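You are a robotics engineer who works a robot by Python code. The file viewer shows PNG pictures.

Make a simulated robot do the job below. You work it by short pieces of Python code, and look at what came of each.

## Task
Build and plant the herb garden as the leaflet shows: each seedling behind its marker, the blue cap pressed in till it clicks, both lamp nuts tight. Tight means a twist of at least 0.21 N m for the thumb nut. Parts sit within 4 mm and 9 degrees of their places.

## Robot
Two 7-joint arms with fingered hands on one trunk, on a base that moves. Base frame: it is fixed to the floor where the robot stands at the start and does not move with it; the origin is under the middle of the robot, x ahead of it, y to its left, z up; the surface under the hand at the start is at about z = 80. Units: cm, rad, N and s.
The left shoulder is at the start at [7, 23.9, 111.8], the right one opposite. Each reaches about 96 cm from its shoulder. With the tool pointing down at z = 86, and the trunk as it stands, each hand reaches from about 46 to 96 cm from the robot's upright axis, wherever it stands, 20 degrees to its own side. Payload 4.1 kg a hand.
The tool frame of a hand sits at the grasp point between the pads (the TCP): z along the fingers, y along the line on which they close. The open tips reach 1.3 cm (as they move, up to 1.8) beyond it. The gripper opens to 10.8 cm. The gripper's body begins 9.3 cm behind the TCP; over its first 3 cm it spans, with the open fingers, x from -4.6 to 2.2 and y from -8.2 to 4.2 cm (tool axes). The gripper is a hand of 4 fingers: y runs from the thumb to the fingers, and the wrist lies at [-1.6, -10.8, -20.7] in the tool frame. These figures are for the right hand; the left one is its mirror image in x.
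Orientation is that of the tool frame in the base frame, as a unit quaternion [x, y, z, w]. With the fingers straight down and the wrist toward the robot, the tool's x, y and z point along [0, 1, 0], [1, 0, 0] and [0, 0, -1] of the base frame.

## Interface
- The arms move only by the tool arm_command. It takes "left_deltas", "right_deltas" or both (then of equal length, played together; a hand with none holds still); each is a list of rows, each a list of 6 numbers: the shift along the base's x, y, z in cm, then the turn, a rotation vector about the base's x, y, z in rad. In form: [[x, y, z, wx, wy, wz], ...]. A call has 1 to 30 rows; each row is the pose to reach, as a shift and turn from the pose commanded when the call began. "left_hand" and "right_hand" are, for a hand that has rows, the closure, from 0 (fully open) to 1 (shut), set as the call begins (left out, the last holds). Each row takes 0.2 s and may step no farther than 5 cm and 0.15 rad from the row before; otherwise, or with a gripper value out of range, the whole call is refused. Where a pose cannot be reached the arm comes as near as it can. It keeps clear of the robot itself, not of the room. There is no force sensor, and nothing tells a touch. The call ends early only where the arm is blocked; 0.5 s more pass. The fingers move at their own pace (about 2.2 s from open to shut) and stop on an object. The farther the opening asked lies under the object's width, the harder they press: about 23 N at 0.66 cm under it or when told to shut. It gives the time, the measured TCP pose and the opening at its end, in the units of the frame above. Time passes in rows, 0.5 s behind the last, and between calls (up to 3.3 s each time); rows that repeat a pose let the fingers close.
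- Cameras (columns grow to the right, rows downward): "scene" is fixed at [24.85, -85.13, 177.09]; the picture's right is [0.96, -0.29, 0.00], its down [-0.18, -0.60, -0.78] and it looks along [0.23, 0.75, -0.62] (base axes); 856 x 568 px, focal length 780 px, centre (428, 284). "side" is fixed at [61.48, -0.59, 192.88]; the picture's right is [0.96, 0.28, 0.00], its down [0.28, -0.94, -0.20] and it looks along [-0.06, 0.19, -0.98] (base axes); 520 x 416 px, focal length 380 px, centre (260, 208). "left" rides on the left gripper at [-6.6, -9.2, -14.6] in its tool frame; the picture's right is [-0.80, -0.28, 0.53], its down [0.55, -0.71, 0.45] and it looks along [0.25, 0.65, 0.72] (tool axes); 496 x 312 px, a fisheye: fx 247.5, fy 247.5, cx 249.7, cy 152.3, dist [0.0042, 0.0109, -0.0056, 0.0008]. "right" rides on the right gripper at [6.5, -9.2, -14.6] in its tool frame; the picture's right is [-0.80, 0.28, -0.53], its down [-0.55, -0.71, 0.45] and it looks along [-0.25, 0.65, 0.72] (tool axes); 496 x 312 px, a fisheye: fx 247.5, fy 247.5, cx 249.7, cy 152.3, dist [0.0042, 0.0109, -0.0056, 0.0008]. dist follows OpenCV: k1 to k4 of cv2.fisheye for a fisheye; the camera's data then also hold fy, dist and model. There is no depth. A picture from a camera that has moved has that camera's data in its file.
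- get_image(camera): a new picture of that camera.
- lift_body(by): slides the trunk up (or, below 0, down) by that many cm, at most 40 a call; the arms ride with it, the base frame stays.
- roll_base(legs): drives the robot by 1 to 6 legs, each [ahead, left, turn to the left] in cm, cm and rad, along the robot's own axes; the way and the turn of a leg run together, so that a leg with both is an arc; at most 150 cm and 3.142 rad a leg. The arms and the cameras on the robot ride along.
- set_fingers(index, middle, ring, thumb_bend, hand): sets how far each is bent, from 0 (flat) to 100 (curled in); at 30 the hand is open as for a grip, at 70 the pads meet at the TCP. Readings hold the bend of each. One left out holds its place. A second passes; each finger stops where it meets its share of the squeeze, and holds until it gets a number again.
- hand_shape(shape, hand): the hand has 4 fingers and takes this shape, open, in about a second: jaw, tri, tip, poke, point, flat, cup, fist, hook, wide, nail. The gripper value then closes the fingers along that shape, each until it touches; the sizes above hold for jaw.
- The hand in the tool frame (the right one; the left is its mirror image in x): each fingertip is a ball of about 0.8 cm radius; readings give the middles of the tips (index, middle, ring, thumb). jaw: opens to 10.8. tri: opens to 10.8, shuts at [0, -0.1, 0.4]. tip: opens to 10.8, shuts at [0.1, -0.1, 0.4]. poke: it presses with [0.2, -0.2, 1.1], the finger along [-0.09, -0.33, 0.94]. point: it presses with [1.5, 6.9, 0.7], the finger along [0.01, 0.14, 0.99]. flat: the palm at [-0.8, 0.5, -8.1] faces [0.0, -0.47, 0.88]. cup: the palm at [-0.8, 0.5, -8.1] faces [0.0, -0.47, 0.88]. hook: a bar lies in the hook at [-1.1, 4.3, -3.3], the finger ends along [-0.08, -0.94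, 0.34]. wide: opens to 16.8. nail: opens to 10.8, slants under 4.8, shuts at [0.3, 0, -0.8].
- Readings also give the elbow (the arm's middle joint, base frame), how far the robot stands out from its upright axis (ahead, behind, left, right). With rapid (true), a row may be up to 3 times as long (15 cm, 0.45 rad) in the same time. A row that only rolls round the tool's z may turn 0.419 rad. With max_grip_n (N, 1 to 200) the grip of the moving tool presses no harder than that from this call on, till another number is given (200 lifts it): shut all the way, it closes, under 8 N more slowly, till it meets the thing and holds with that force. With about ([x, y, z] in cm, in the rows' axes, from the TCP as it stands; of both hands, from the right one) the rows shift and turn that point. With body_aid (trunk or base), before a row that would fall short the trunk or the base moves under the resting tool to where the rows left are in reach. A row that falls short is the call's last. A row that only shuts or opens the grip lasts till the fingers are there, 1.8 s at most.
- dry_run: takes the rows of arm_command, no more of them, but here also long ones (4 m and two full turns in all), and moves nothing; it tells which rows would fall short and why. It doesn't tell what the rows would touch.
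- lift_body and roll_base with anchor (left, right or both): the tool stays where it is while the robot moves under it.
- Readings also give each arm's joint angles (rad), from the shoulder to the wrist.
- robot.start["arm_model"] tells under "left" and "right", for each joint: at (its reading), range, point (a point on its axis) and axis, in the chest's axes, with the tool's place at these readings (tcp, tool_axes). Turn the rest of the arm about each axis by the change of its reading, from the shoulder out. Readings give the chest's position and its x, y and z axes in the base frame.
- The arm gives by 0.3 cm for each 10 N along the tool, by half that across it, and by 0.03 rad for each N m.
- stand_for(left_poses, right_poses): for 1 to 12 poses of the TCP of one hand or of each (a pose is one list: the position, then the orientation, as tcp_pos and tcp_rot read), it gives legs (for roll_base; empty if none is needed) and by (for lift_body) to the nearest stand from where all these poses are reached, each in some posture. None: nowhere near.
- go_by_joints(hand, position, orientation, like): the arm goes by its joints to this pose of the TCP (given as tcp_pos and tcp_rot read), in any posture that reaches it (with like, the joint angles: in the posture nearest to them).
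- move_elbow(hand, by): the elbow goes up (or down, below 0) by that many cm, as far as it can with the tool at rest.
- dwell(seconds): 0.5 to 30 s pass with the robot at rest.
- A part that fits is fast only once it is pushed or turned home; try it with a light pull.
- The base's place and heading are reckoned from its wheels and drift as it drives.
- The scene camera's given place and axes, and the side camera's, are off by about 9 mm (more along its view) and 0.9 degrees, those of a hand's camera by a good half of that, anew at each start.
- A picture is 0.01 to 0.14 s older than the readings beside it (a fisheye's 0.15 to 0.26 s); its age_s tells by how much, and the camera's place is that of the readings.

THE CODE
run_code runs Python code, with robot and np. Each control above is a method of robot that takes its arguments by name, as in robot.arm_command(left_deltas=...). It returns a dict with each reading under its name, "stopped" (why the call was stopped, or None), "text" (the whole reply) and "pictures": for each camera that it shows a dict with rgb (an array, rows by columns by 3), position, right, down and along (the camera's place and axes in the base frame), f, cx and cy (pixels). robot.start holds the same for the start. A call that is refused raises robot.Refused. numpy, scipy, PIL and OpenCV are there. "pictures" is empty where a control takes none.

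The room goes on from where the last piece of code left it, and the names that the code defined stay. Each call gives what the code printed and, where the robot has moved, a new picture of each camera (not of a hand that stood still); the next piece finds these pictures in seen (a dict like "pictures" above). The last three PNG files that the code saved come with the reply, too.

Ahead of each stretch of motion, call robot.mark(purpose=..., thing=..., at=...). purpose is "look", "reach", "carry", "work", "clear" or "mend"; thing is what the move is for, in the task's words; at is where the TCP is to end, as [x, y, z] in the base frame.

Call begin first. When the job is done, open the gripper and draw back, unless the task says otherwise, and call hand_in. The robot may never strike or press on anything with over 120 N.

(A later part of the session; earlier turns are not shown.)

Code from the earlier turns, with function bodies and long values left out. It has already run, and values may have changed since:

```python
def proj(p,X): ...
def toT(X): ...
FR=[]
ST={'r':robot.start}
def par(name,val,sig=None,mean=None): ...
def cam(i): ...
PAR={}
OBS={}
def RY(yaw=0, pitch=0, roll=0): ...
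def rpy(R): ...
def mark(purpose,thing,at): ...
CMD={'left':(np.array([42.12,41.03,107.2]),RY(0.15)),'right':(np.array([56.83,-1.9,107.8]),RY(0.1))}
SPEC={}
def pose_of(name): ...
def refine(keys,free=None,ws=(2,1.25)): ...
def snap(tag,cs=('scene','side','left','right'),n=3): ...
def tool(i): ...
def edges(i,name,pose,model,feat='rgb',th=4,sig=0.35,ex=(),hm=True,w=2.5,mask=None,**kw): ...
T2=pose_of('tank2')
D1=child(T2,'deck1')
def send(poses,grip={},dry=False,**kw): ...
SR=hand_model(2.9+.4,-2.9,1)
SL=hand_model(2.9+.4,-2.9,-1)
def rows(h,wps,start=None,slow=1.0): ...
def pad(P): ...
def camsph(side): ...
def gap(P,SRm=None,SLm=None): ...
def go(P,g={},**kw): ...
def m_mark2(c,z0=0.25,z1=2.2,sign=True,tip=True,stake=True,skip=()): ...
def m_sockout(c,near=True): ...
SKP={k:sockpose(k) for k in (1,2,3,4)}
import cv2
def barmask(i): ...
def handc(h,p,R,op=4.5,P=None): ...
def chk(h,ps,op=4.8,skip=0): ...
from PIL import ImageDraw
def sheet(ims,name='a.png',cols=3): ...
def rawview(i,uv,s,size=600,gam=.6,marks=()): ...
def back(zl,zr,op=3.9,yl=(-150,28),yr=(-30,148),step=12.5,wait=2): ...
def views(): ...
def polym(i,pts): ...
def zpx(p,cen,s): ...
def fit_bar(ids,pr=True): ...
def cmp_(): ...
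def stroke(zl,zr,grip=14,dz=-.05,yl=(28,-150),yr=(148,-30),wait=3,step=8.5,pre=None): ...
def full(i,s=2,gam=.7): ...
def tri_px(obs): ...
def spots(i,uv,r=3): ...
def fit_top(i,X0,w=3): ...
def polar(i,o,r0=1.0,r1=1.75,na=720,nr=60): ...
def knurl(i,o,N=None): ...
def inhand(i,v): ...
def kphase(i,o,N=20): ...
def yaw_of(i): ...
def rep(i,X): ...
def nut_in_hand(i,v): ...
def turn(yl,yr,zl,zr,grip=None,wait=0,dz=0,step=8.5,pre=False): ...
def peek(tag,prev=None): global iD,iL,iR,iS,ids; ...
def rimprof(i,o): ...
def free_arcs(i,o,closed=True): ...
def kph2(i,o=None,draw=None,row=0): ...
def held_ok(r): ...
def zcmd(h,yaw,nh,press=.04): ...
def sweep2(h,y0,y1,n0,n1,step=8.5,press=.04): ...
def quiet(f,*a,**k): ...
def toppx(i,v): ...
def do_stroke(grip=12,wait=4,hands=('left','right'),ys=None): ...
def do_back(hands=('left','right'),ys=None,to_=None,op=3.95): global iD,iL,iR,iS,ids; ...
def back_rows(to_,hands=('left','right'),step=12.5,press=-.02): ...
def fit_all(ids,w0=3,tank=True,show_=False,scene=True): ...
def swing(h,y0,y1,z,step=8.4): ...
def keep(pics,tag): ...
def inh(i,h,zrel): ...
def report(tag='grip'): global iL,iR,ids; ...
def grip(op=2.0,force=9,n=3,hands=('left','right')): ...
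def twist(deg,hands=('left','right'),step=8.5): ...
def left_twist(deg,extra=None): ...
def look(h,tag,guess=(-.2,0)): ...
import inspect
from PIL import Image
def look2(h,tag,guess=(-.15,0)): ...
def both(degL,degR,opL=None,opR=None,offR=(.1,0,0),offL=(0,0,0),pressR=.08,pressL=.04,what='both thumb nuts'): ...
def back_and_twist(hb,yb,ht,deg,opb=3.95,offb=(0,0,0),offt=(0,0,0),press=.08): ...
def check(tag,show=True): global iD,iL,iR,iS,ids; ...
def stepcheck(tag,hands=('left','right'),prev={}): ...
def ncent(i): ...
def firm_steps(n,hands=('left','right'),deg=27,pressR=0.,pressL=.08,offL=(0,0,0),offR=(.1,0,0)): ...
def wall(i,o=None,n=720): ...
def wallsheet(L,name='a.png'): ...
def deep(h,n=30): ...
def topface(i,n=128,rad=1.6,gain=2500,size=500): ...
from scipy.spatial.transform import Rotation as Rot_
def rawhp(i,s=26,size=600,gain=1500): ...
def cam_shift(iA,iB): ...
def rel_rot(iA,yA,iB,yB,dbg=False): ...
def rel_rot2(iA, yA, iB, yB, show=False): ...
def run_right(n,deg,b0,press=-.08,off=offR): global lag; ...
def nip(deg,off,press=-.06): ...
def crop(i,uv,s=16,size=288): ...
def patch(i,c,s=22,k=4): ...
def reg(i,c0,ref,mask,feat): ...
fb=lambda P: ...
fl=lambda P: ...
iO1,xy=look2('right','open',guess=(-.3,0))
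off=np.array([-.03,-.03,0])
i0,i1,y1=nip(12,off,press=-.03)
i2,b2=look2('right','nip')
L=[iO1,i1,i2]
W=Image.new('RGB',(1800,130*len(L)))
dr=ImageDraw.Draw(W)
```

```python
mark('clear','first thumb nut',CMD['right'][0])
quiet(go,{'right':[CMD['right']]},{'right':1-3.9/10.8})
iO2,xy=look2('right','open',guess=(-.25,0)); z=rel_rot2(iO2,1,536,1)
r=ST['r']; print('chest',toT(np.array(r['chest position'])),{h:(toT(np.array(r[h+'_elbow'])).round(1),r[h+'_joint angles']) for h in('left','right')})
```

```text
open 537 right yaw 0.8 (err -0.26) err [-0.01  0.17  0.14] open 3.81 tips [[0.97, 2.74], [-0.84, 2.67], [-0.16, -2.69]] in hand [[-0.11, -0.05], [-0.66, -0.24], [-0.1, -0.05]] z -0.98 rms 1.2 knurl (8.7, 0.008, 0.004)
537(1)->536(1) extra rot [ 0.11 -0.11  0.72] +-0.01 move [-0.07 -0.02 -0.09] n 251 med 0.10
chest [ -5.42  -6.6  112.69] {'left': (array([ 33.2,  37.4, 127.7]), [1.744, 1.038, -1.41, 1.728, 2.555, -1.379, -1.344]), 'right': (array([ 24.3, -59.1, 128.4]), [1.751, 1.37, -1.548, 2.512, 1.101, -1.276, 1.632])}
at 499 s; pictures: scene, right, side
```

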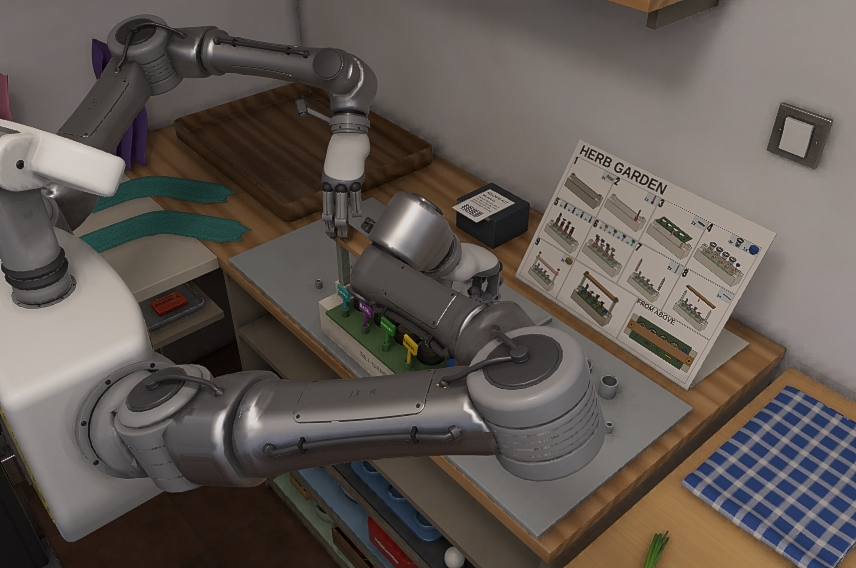

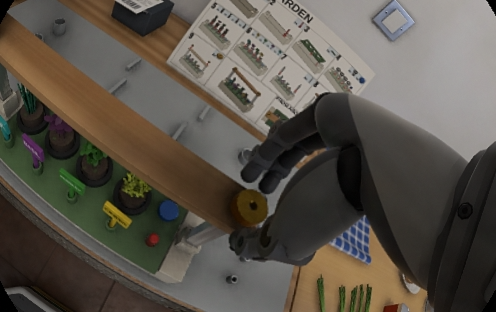

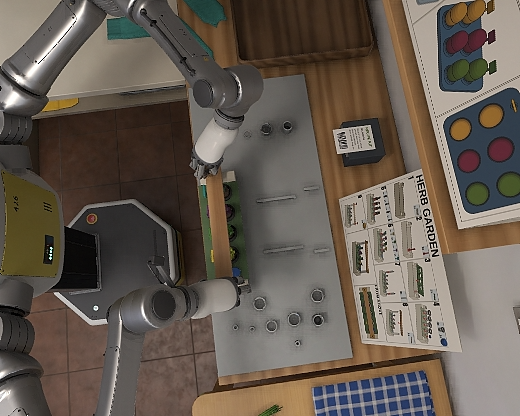

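```python
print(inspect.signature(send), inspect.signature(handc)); 
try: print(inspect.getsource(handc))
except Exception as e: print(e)
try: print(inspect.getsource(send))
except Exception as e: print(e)
print(SR.shape,SR[:,:3].min(0),SR[:,:3].max(0))
pR=CMD['right'][0]; pL=CMD['left'][0]
Pr=rows('right',[(pR+[0,0,3.6],CMD['right'][1],1,1.5),(np.array([50,-36.5,107.]),RY(62,-58,0),1,0)])
Pl=rows('left',[(pL+[0,0,3.6],CMD['left'][1],1,1.5),(np.array([50,16.8,107.]),RY(-68,-58,0),1,0)])
P=pad({'left':Pl,'right':Pr})
def boxd(X,lo,hi): return np.linalg.norm(np.maximum(np.maximum(lo-X,X-hi),0),axis=-1)
for h,S_,sg in(('right',SR,1),('left',SL,-1)):
    a=np.vstack([S_,camsph(sg)]); o=[]
    for p,R in P[h]:
        X=a[:,:3]@R.T+p; d=np.minimum(boxd(X,np.array([45.9,-27.8,80]),np.array([50.3,8,102.6])),boxd(X,np.array([42,-28,80]),np.array([54,8,97])))
        for u in(-25.45,5.75): d=np.minimum(d,boxd(X,np.array([46.7,u-1.4,102]),np.array([49.5,u+1.4,104.1])))
        o.append((d-a[:,3]).min())
    print(h,np.round(o,1)); print([tuple(np.round(np.r_[p,rpy(R)[1:]],0)) for p,R in P[h]][::2])
    chk(h,P[h],10.8)
print(gap(P))
```

```text
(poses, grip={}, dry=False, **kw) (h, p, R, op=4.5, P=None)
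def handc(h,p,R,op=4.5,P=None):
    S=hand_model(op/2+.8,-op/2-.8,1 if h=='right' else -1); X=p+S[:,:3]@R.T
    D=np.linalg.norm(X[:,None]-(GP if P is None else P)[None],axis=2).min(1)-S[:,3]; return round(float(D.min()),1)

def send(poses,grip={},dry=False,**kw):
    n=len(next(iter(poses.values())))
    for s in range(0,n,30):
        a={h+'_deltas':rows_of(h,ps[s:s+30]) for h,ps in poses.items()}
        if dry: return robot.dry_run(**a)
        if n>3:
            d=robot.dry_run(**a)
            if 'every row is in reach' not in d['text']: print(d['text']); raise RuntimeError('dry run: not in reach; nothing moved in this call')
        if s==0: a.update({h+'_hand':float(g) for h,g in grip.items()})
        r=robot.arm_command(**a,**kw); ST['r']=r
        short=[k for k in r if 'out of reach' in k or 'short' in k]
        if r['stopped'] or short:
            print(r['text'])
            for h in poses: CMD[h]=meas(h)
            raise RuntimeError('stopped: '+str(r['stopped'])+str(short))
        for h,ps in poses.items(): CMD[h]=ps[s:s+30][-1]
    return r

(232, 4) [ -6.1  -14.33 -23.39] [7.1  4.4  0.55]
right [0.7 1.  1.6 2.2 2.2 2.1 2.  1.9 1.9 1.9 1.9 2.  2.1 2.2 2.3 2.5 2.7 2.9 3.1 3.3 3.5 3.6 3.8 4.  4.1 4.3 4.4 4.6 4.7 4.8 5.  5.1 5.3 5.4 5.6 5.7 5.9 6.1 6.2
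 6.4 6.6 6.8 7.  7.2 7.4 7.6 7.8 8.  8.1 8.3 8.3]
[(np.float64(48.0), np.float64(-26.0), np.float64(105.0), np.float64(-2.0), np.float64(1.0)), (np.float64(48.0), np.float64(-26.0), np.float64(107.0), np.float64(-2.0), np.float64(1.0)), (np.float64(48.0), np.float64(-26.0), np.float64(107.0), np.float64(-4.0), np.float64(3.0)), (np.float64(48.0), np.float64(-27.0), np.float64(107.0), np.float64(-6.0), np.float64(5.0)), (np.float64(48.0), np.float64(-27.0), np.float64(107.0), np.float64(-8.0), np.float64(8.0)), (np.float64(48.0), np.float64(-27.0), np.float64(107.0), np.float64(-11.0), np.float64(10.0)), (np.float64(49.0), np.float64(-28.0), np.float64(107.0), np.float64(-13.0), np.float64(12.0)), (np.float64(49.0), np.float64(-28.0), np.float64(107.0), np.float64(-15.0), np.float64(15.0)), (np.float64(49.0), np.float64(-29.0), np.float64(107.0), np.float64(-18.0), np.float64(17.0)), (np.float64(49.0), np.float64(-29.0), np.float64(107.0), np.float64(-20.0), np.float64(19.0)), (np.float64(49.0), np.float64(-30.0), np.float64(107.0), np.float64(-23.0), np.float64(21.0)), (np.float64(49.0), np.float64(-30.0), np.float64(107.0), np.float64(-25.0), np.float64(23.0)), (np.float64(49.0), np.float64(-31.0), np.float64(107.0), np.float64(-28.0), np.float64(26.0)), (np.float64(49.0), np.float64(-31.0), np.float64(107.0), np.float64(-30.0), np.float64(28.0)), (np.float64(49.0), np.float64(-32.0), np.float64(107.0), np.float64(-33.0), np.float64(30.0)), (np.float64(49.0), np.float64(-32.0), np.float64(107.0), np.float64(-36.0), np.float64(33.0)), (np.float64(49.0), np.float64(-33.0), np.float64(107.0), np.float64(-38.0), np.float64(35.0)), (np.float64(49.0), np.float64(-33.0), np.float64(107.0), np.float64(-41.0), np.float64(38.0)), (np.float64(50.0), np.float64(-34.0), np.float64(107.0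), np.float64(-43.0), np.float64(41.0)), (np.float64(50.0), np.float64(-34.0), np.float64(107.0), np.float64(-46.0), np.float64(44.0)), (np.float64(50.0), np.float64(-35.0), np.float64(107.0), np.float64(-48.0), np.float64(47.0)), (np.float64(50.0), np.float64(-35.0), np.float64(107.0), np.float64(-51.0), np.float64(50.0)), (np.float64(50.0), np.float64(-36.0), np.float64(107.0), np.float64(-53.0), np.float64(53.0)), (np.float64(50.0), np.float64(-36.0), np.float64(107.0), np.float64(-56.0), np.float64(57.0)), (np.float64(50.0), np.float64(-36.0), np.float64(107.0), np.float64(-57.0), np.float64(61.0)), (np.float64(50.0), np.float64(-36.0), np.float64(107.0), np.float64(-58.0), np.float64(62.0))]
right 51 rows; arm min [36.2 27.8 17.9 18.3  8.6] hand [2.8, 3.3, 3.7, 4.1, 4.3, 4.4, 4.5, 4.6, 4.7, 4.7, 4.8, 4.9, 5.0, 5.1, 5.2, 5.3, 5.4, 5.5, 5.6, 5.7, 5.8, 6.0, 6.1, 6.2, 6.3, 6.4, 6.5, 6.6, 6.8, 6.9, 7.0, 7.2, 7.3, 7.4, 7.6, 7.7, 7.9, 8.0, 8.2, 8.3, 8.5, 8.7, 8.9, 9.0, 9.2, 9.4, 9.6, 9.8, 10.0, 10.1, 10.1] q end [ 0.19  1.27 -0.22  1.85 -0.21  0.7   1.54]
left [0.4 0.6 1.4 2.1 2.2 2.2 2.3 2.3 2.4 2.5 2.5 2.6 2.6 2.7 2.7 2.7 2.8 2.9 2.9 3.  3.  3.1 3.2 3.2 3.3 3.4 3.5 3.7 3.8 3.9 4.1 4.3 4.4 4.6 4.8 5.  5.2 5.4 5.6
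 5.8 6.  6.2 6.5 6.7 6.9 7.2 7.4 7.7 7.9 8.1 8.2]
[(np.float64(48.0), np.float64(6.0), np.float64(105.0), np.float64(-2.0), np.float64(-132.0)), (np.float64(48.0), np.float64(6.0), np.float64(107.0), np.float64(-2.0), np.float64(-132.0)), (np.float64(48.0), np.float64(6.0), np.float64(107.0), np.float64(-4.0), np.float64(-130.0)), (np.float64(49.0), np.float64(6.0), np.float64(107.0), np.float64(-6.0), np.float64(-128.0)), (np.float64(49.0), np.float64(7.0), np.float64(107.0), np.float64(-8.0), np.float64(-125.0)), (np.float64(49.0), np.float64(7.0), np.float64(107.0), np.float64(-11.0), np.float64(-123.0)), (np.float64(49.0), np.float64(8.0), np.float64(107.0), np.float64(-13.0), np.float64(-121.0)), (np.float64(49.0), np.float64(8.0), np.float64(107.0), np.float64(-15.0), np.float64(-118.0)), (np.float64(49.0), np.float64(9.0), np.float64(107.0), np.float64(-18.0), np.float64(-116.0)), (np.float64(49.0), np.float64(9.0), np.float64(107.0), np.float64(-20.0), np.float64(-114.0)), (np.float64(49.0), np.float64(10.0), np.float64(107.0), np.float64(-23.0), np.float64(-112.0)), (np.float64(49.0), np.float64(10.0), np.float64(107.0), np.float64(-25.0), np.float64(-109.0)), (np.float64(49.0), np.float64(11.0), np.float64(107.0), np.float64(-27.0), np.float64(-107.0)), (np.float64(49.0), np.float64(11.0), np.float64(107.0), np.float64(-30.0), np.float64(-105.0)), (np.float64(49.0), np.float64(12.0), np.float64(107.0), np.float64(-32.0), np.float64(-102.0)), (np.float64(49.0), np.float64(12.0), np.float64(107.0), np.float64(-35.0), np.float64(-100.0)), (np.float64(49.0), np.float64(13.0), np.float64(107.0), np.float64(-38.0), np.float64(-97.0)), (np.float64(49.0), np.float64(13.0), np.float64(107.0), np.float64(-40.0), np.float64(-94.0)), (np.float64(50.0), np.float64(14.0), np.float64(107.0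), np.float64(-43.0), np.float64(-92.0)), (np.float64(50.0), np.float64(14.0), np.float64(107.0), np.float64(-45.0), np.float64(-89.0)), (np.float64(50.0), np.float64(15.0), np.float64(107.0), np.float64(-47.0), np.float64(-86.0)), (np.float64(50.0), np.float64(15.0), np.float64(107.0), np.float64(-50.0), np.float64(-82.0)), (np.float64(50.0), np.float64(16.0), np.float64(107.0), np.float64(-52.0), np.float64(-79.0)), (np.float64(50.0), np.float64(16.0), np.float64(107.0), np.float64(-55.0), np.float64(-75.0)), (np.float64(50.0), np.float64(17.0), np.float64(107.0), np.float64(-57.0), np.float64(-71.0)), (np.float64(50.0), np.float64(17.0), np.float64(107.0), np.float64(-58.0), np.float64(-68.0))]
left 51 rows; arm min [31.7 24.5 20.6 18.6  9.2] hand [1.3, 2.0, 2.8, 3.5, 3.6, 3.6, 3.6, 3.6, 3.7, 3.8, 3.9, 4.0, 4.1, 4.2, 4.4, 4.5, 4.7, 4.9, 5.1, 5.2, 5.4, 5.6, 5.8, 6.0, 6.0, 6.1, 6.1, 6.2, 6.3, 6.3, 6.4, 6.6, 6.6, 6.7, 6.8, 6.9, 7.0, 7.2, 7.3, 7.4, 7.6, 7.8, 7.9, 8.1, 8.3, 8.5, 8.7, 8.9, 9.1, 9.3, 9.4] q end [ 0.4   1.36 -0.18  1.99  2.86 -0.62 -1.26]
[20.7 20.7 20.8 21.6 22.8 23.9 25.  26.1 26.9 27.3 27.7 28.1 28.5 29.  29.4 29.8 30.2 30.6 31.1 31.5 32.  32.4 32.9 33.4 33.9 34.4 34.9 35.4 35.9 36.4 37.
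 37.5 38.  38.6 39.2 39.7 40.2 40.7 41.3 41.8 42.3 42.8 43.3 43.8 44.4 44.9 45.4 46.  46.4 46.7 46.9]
at 499 s; pictures: none, as the robot has not moved
```

```python
Pr=rows('right',[(pR+[0,0,3.6],CMD['right'][1],2.0,1.5),(np.array([46,-40,114.]),RY(35,-15,0),3,0)])
Pl=rows('left',[(pL+[0,0,3.8],CMD['left'][1],2.0,1.5),(np.array([50.5,17.5,107.]),RY(-70,-58,0),4,0)])
P=pad({'left':Pl,'right':Pr}); print(len(Pl),len(Pr))
for h in P: chk(h,P[h],10.8)
d=send(P,dry=True); print(d['text'][:400])
ok='every row is in reach' in d['text'] and len(P['left'])<=30
if ok:
    mark('clear','herb garden',Pr[-1][0]); go(P,{'left':0,'right':0})
```

```text
16 11
left 16 rows; arm min [31.7 24.5 20.7 18.7  9.2] hand [1.3, 2.8, 3.8, 3.8, 4.1, 4.6, 5.4, 6.0, 6.2, 6.6, 7.0, 7.6, 8.3, 9.0, 9.5, 9.7] q end [ 0.42  1.34 -0.19  1.93  2.86 -0.7  -1.27]
right 16 rows; arm min [36.2 27.8 17.9 18.3  8.6] hand [2.8, 3.6, 4.3, 5.0, 6.2, 7.6, 9.1, 10.8, 12.6, 13.8, 14.3, 14.3, 14.3, 14.3, 14.3, 14.3] q end [ 1.81  1.94 -1.46  2.34  1.84 -0.73  0.24]
every row is in reach
left fingertips at the last pose, as now bent (base frame): [[39.4, 34.6, 109.0], [40.8, 35.9, 109.0], [37.0, 42.3, 109.5], [38.2, 37.5, 104.5]]
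right fingertips at the last pose, as now bent (base frame): [[58.9, -14.9, 114.4], [60.4, -15.8, 114.5], [59.3, -21.1, 119.7], [57.1, -20.0, 113.2]]
16 rows
left at [ 50.46  17.64 107.  ] rpy [ -0.27 -57.99 -69.69] err [-0.04  0.14  0.  ] [-0.04  0.14  0.08] open 10.49 bend [31.0, 30.0, 95.0, 32.0] t 503.4
right at [ 45.93 -39.95 114.31] rpy [  0.09 -15.24  34.75] err [-0.07  0.05  0.31] [ 0.21 -0.15 -0.23] open 10.56 bend [30.0, 30.0, 95.0, 31.0] t 503.4
at 503 s; pictures: scene, right, left, side
```

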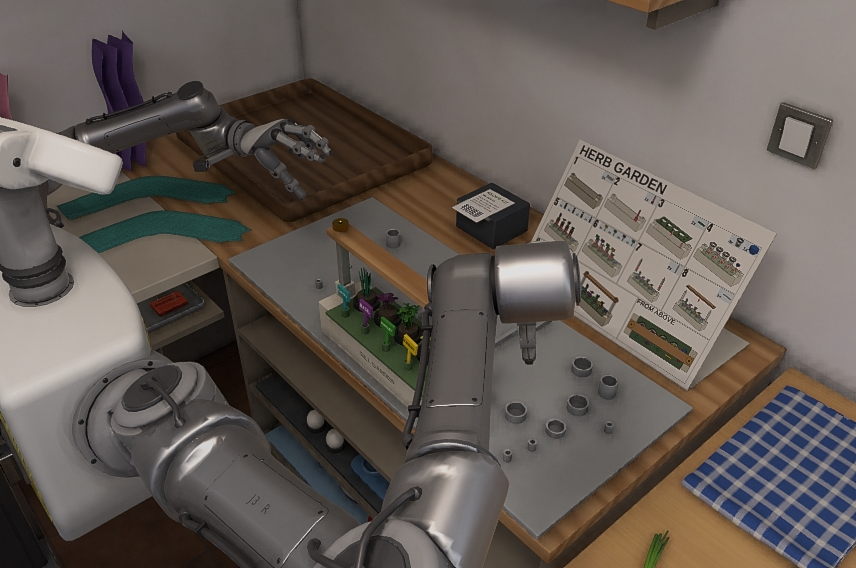

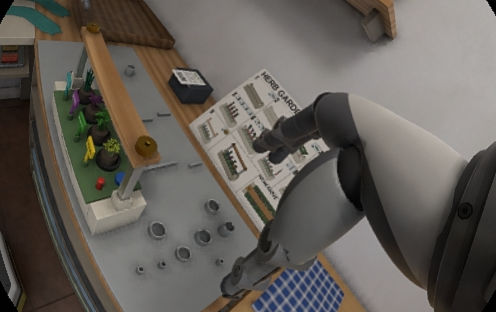

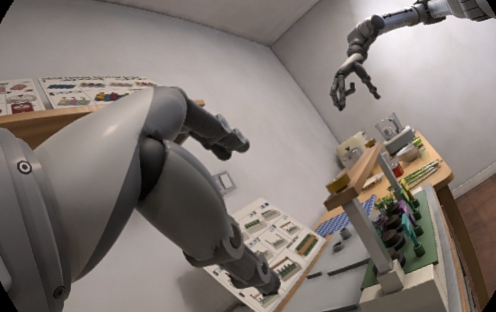

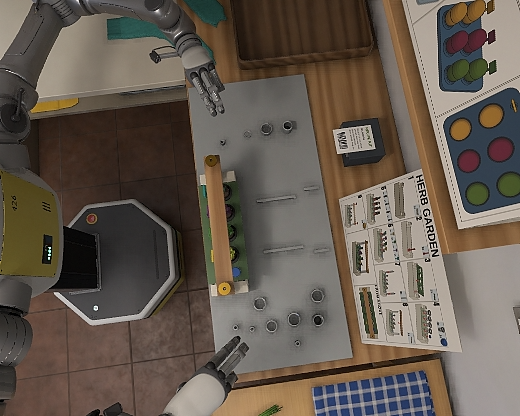

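```python
ids=snap('final',n=16); iL,iR,iS,iD=ids['left'],ids['right'],ids['scene'],ids['side']
def upview(i,X,half=4.,size=800,gam=.7,marks=()):
    c=cam(i); v=X-c['position']; v/=np.linalg.norm(v); r=np.cross(v,[0,0,1]); r/=np.linalg.norm(r); d=np.cross(v,r)
    g=np.linspace(-half,half,size); A,B=np.meshgrid(g,g); uv=proj(c,X+A[...,None]*r+B[...,None]*d).astype('f4')
    im=cv2.remap(FR[i]['rgb'],uv[...,0],uv[...,1],cv2.INTER_CUBIC); return Image.fromarray(np.uint8(255*(im/255.)**gam))
sheet([upview(iL,np.array([48.2,5.75,102.8])),upview(iL,np.array([48.1,-25.45,102.8]),half=5)],'a.png',2)
sheet([upview(iL,np.array([48.1,-3,92.]),half=17,size=900),upview(iR,np.array([48.1,-16,92.]),half=17,size=900)],'b.png',2)
```

```text
final {'scene': 538, 'side': 539, 'left': 540, 'right': 541}
at 503 s; pictures: a.png, b.png
```

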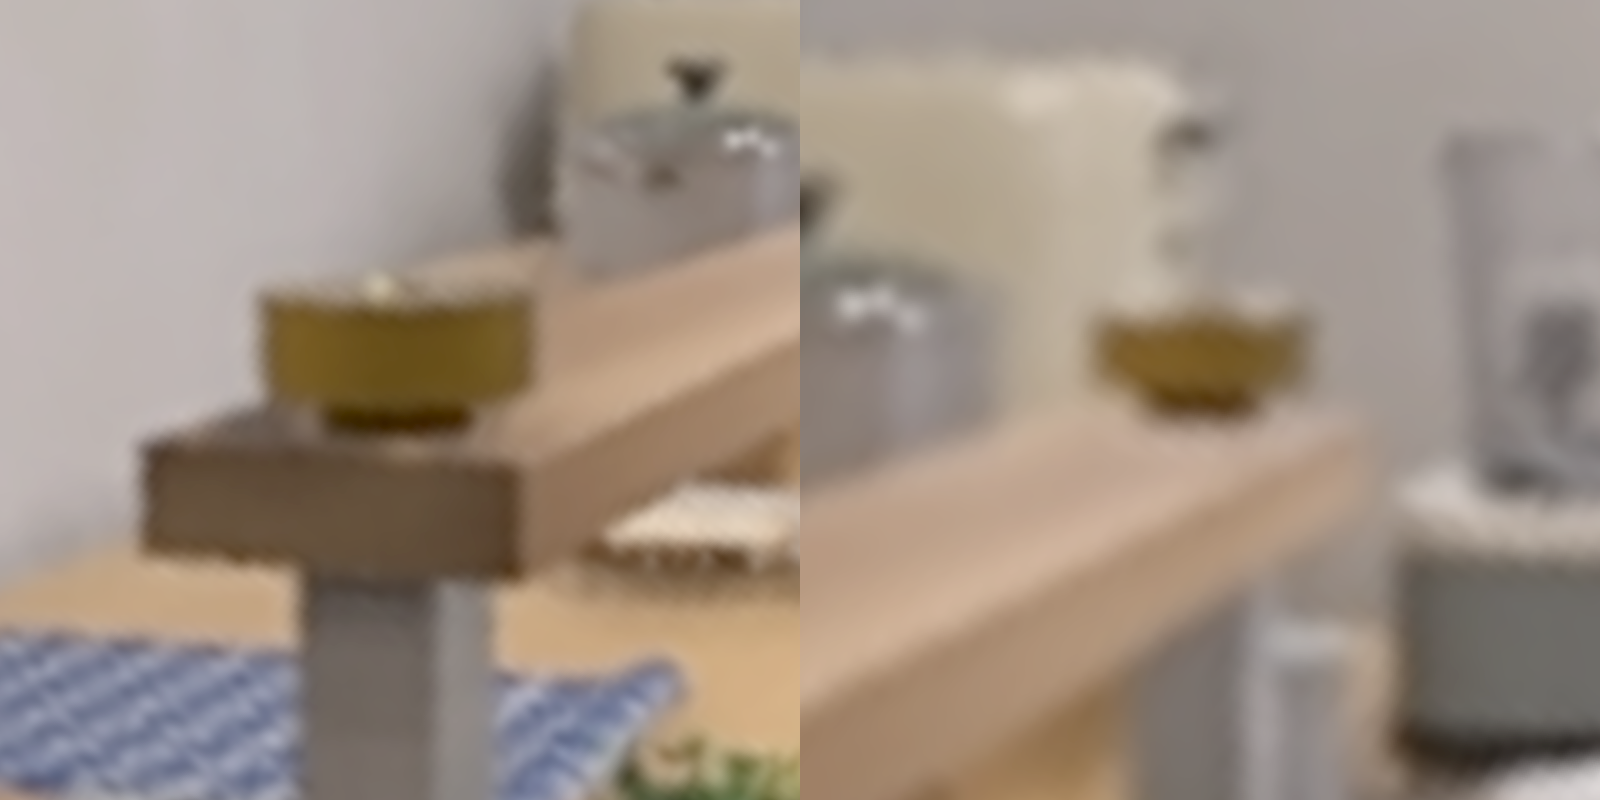

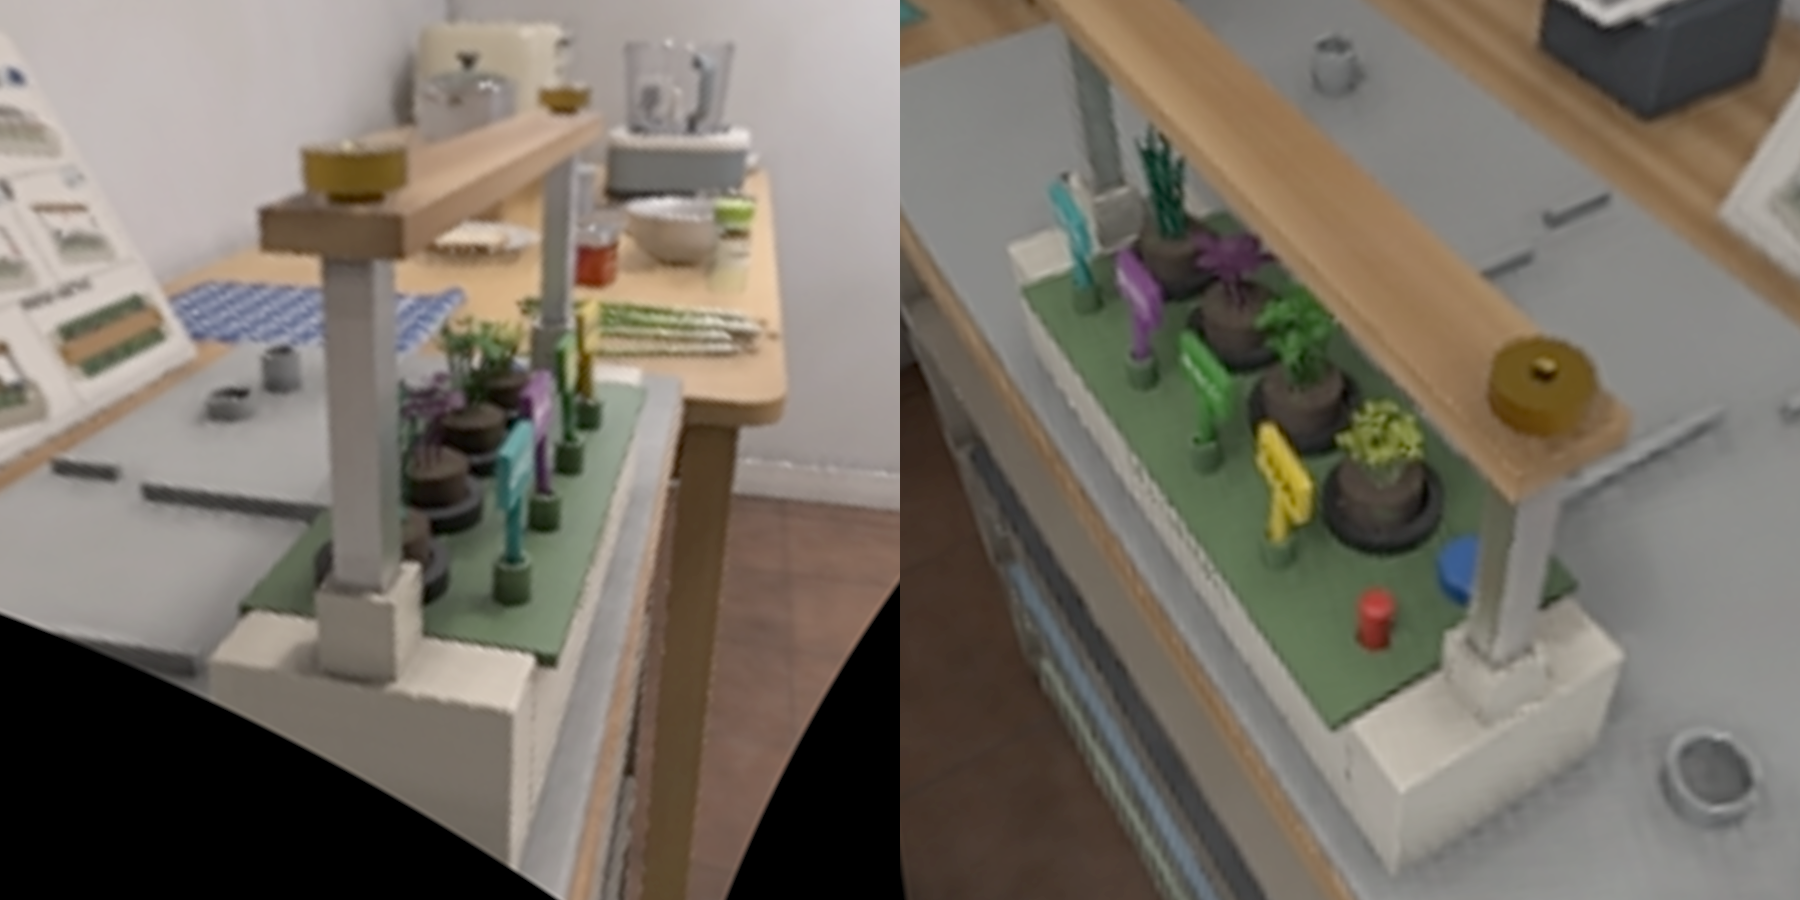

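```python
PAR['barG']=np.array([48.1,-9.85,102.52,0,0,-0.004])
try:
    NW=fit_all(ids)
except Exception as e: print('fit',e)
print([k for k in PAR if not(k[0]=='f' and k[1:].isdigit())])
sheet([upview(iS,np.array([48.1,-8,90.]),half=21,size=900),upview(iD,np.array([48.1,-10,90.]),half=21,size=900)],'a.png',2)
```

```text
rms 0.76 tank [48.05 -9.99 81.11] [ 0.05 -0.05 -0.13] bar rot [-0.23 -0.21 -0.36]
 holes [ 48.24   5.78 102.45] [ 48.04 -25.44 102.57] in tank frame [ 0.17 15.79 21.32] [  0.04 -15.44  21.47] tools [ 50.36  17.75 107.09] [ 45.98 -39.88 114.26]
  left nut rms 1.12 [ 48.2    5.77 102.79] - hole [-0.04 -0.02  0.34] tilt [ 2.21 -4.58] in hand [  1.88  -6.13 -11.21]
  right nut rms 0.88 [ 48.06 -25.5  102.9 ] - hole [ 0.02 -0.06  0.33] tilt [ 0.1  -0.99] in hand [  6.62  10.61 -13.55]
['cal_scene', 'cal_side', 'cal_left', 'cal_right', 'odo', 'cap', 'dBL', 'dBR', 'dFL', 'dFR', 'flo', 'h1', 'h2', 'h3', 'h4', 'hc', 'hf', 'lampL', 'lampR', 'lfBL', 'matBR', 'matFR', 'nut1', 'nut2', 'postL', 'postR', 'potA', 'potB', 'potC', 'potD', 'ring', 's1', 's2', 's3', 's4', 'tF', 'tN', 'tNL', 'tNR', 'tFL', 'tFR', 'lab1', 'lab2', 'lab3', 'matFL', 'lab0', 'tNRb', 'tdim', 'tank0', 'ddim', 'deck0', 'tank1', 'tankH', 'tank2', 'fdim', 'float0', 'floatH', 'float1', 'deckH', 'deckH2', 'deckH3', 'deckH4', 'deck1', 'pdim', 'pA', 'pB', 'pC', 'pD', 'hL', 'hR', 'sdim', 'basil', 'chives', 'thyme', 'parsley', 'cdim', 'cap0', 'h77', 'h82', 'qdim', 'qR', 'lfBR', 'hc1', 'hc2', 'cap1', 'cap2', 'cap3', 'cap4', 'mdim', 'teal', 'purple', 'green', 'yellow', 'hch', 'hpa', 'hba', 'qL', 'hye', 'hth', 'yel1', 'hte', 'tea1', 'hpu', 'pur1', 'hgr', 'gre1', 'hqR', 'hqL', 'ldim', 'lamp0', 'pR1', 'pL1', 'hlR', 'hlL', 'q2', 'bar1', 'bar273', 'bar277', 'bar281', 'barF', 'ndim', 'n1', 'n2', 'hn1', 'barG', 'bar305',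 'nut305', 'bar308', 'nut308', 'bar311', 'nut311', 'rb303', 'rn303', 'rb306', 'rn306', 'rb309', 'rn309', 'rb312', 'rn312', 'hn2', 'bar317', 'nut317', 'rb320', 'rn320', 'bar323', 'bar327', 'bar331', 'rb334', 'rn334', 'rb337', 'rn337', 'rb338', 'rn338', 'rb342', 'rn342', 'bar335', 'bar339', 'rb345', 'rn345', 'rb350', 'rn350', 'rb355', 'rn355', 'rb360', 'rn360', 'nwleft', 'nwright', 'tmp292', 'tmp294', 'tmp296', 'tmp319', 'tmp321', 'tmp297', 'tmp300', 'tmp303', 'tmp306', 'tmp309', 'tmp312', 'tmp315', 'tmp320', 'tmp326', 'tmp330', 'tmp334', 'tmp338', 'tmp342', 'tmp346', 'tmp350', 'tmp354', 'tmp356', 'tmp360', 'tmp364', 'tmp368', 'tmp322', 'tmp325', 'tmp329', 'tmp333', 'tmp337', 'tmp341', 'tmp345', 'tmp349', 'tmp353', 'tmp359', 'tmp363', 'tmp367', 'tmp371', 'tmp372', 'tmp375', 'tmp376', 'tmp379', 'tmp380', 'rb379', 'rn379', 'rb380', 'rn380', 'rb375', 'rn375', 'rb376', 'rn376', 'tmp383', 'tmp384', 'rb383', 'rn383', 'tmp387', 'tmp388', 'tmp389', 'tmp390', 'tmp393', 'tmp394', 'tmp395', 'tmp396', 'tmp411', 'tmp412', 'tmp413', 'tmp414', 'tmp415', 'tmp416', 'tmp420', 'tmp408', 'tmp404', 'tmp419', 'tmp423', 'tmp424', 'tmp429', 'tmp430', 'tmp431', 'tmp432', 'tmp433', 'tmp438', 'tmp439', 'tmp440', 'tmp441', 'tmp442', 'tmp443', 'tmp444', 'tmp447', 'tmp448', 'tmp451', 'tmp452', 'tmp453', 'tmp454', 'tmp457', 'tmp458', 'tmp459', 'tmp460', 'tmp461', 'tmp462', 'tmp463', 'tmp464', 'tmp465', 'tmp466', 'tmp469', 'tmp470', 'tmp473', 'tmp474', 'tmp475', 'tmp476', 'tmp477', 'tmp478', 'tmp479', 'tmp480', 'tmp483', 'tmp486', 'tmp488', 'tmp490', 'tmp492', 'tmp494', 'tmp498', 'tmp499', 'tmp500', 'tmp501', 'tmp502', 'tmp503', 'tmp505', 'tmp509', 'tmp510', 'tmp511', 'tmp512', 'tmp513', 'tmp514', 'tmp515', 'tmp516', 'tmp519', 'tmp520', 'tmp521', 'tmp522', 'tmp523', 'tmp524', 'tmp525', 'tmp526', 'tmp527',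 'tmp528', 'tmp529', 'tmp532', 'tmp533', 'tmp534', 'tmp535', 'tmp536', 'tmp537']
at 503 s; pictures: a.png
```

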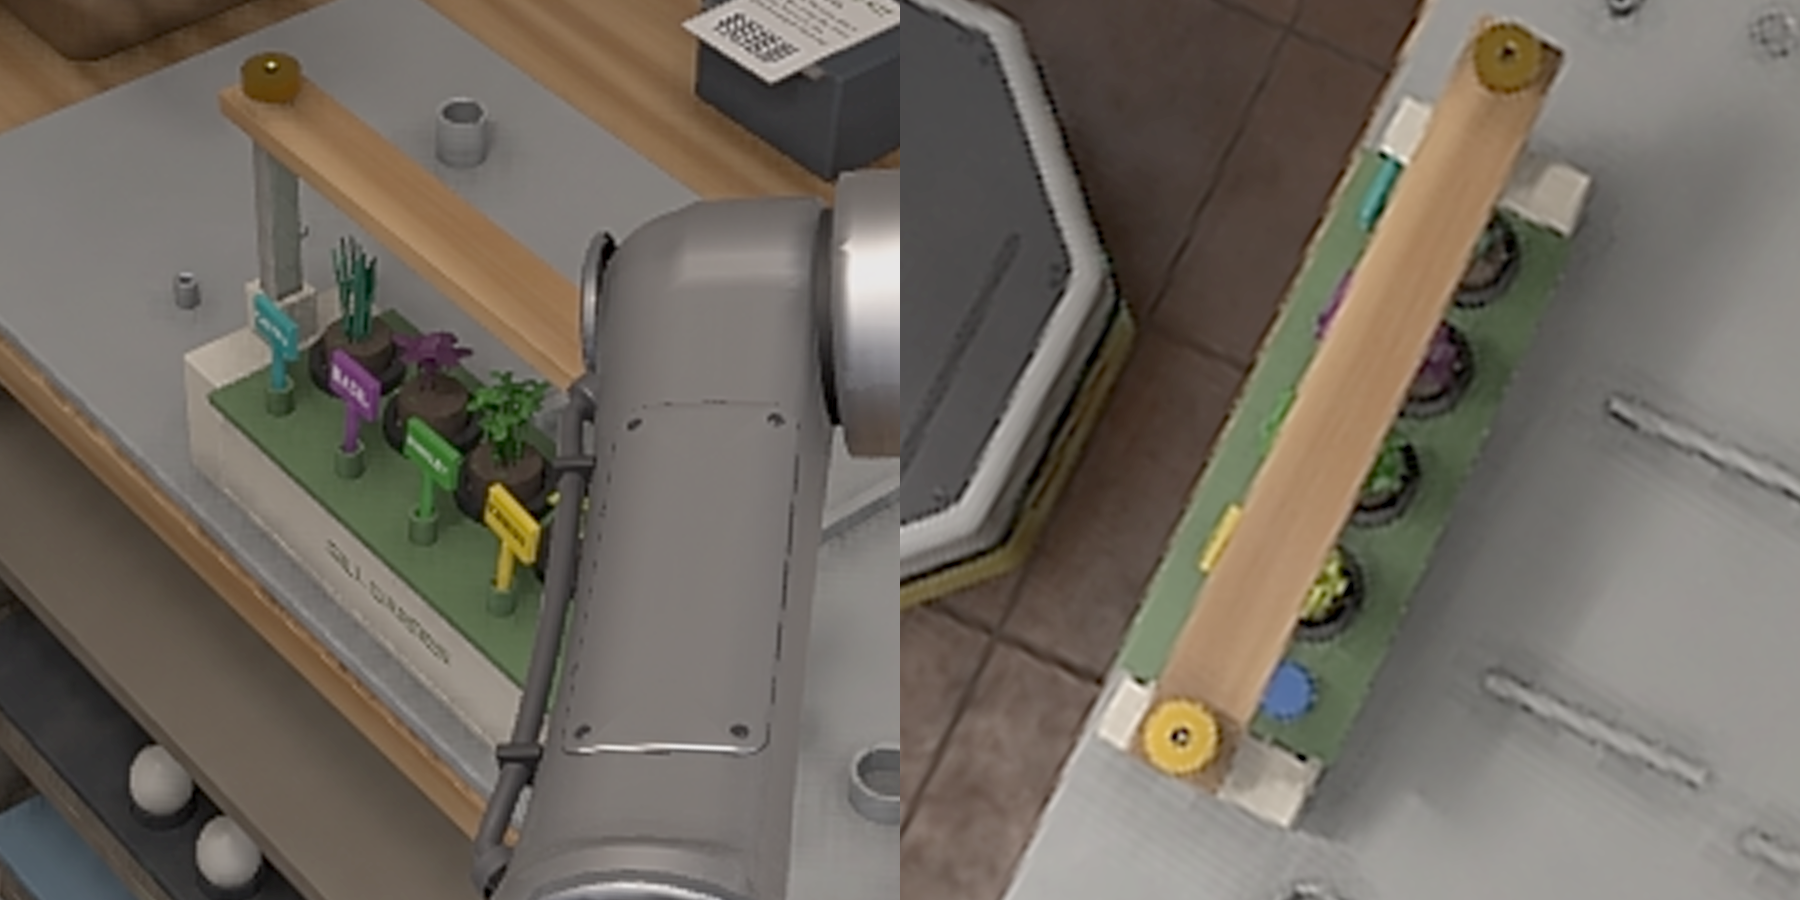

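```python
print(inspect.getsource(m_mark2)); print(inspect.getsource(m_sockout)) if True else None
tD,RD=D1(); tT,RT2=T2(); print('deck',tD.round(2),np.degrees(Rot_.from_matrix(RD).as_rotvec()).round(2))
for k,s_ in (('tea1','s1'),('pur1','s2'),('gre1','s3'),('yel1','s4')): print(k,PAR[k][:3])
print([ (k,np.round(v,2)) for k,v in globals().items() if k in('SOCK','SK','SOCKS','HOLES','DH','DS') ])
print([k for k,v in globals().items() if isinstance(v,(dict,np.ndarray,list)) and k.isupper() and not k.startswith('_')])
```

```text
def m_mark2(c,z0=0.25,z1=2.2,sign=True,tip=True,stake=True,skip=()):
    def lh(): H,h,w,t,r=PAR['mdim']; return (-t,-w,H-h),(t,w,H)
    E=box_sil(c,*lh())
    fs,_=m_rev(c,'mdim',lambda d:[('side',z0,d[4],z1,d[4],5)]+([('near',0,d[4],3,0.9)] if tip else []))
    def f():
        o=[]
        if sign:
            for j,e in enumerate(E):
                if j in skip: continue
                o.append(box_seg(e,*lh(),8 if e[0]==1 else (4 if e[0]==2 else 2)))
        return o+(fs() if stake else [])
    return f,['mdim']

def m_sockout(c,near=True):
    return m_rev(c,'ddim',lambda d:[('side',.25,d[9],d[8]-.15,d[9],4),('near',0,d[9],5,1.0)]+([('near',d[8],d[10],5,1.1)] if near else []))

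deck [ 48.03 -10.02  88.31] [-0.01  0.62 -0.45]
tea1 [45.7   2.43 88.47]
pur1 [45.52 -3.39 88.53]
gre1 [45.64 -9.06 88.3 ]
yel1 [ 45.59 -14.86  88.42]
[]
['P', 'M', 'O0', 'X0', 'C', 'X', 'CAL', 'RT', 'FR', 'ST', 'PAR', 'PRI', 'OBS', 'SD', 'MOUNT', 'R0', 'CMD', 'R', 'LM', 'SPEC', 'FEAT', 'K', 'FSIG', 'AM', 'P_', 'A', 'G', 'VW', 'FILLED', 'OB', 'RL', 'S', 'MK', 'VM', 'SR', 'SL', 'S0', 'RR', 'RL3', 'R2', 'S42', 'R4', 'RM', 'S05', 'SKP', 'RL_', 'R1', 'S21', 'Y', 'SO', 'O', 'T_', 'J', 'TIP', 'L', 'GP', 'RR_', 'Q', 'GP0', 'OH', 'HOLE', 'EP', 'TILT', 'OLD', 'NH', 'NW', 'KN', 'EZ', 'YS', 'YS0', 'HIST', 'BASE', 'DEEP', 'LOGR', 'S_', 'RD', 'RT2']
at 503 s; pictures: none, as the robot has not moved
```

```python
print(np.round(np.array(SKP),2) if not isinstance(SKP,dict) else SKP, np.round(PAR['ddim'],2))
views=[iS,iR,iL,471,473,536]
for i in (473,536,iR,iL): tool(i)
res_={}
for nm,s_ in (('tea','s1'),('pur','s2'),('gre','s3'),('yel','s4')):
    OBS.clear(); SPEC.clear()
    u=PAR[s_][1]-np.mean([PAR['h1'][1],PAR['h4'][1]])
    old=PAR[nm+'1']; base=np.array([old[0]+(PAR['tank2'][0]-48.1)+.0,old[1],old[2]])
    res_[nm]=old
def box_pts(p,R):
    H,h,w,t,r=PAR['mdim']; X=[]
    for s in np.linspace(-1,1,9):
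        X+=[[-t,w*s,H],[t,w*s,H],[-t,w*s,H-h]]
    for z in np.linspace(H-h,H,5): X+=[[-t,w,z],[-t,-w,z]]
    for z in np.linspace(1.5,H-h,6): X+=[[0,0,z]]
    return p+np.array(X)@R.T
def upview2(i,X,half,size,pts):
    im=upview(i,X,half,size); c=cam(i); v=X-c['position']; D=np.linalg.norm(v); v/=D; r=np.cross(v,[0,0,1]); r/=np.linalg.norm(r); d=np.cross(v,r); dr=ImageDraw.Draw(im)
    for q in pts:
        w=q-c['position']; w=w*D/(w@v); a,b=(w@r+half)/(2*half)*size,(w@d+half)/(2*half)*size; dr.ellipse([a-1.2,b-1.2,a+1.2,b+1.2],fill=(255,0,0))
    return im
print(tD,RD.round(3))
```

```text
{1: <function sockpose.<locals>.f at 0x7f36e81c2340>, 2: <function sockpose.<locals>.f at 0x7f36e81c1c60>, 3: <function sockpose.<locals>.f at 0x7f36e81c18a0>, 4: <function sockpose.<locals>.f at 0x7f36e81c1ee0>} [  5.6   13.85   0.47   1.38  10.78   5.8    2.13  -3.44   1.36   0.7    0.33   2.19 -11.6    0.85  -2.22 -11.62   0.74]
[ 48.03 -10.02  88.31] [[ 1.    0.01  0.01]
 [-0.01  1.    0.  ]
 [-0.01 -0.    1.  ]]
at 503 s; pictures: none, as the robot has not moved
```

```python
print({k:SKP[k]()[0].round(2) for k in SKP})
order={'tea':1,'pur':2,'gre':3,'yel':4}
views=[iS,iR,473,536,iL]
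ims=[]
for nm,k in order.items():
    OBS.clear(); SPEC.clear(); sp=SKP[k]()[0]; name=nm+'F'
    par(name,np.r_[sp[0],sp[1],88.42,0,0,0],[.06,.06,.3,.1,.1,.3]); Pz=pose_of(name)
    def colm(i):
        return None
    for w_ in (5,3,2):
        ks=[]
        for i in views[:4]:
            try: ks.append(edges(i,name,Pz,m_mark2,feat='rgb',w=w_*(.7 if i==iS else 1)*.8,th=7,z0=1.6,z1=3.6,tip=False,mask=barmask(i) if i!=iS else None))
            except Exception as e: print(nm,i,e)
        e=refine(ks,[name],ws=(w_*.6,))
    p,R=Pz(); rel=RT2.T@R; top=p+R@[0,0,PAR['mdim'][0]/2]
    print(nm,'rms %.2f'%e,'foot-socket',(p-sp).round(2),'lean n,u %.1f %.1f'%tuple(np.degrees(rel[:2,2])),'yaw %.1f'%np.degrees(np.arctan2(rel[1,0],rel[0,0])),'total %.1f'%np.degrees(Rot_.from_matrix(rel).magnitude()),'centre off',(top-sp)[:2].round(2))
    ims+=[upview2(i,sp+[0,0,3],4,360,box_pts(p,R)) for i in views]
sheet(ims,'a.png',5)
```

```text
{1: array([44.68,  0.79, 88.34]), 2: array([44.63, -5.01, 88.34]), 3: array([ 44.59, -10.81,  88.34]), 4: array([ 44.54, -16.61,  88.34])}
tea rms 1.21 foot-socket [-0.09 -0.02  0.04] lean n,u 1.0 0.6 yaw -0.8 total 1.4 centre off [-0.04  0.01]
pur rms 1.49 foot-socket [ 0.21 -0.04  0.17] lean n,u -3.5 2.7 yaw 10.2 total 11.1 centre off [0.03 0.1 ]
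gre rms 1.88 foot-socket [ 0.3  -0.1   0.49] lean n,u -3.1 -4.0 yaw -11.7 total 12.7 centre off [ 0.14 -0.31]
yel rms 1.00 foot-socket [-0.11  0.08  0.24] lean n,u 5.4 -3.5 yaw -1.6 total 6.7 centre off [ 0.16 -0.1 ]
at 503 s; pictures: a.png
```

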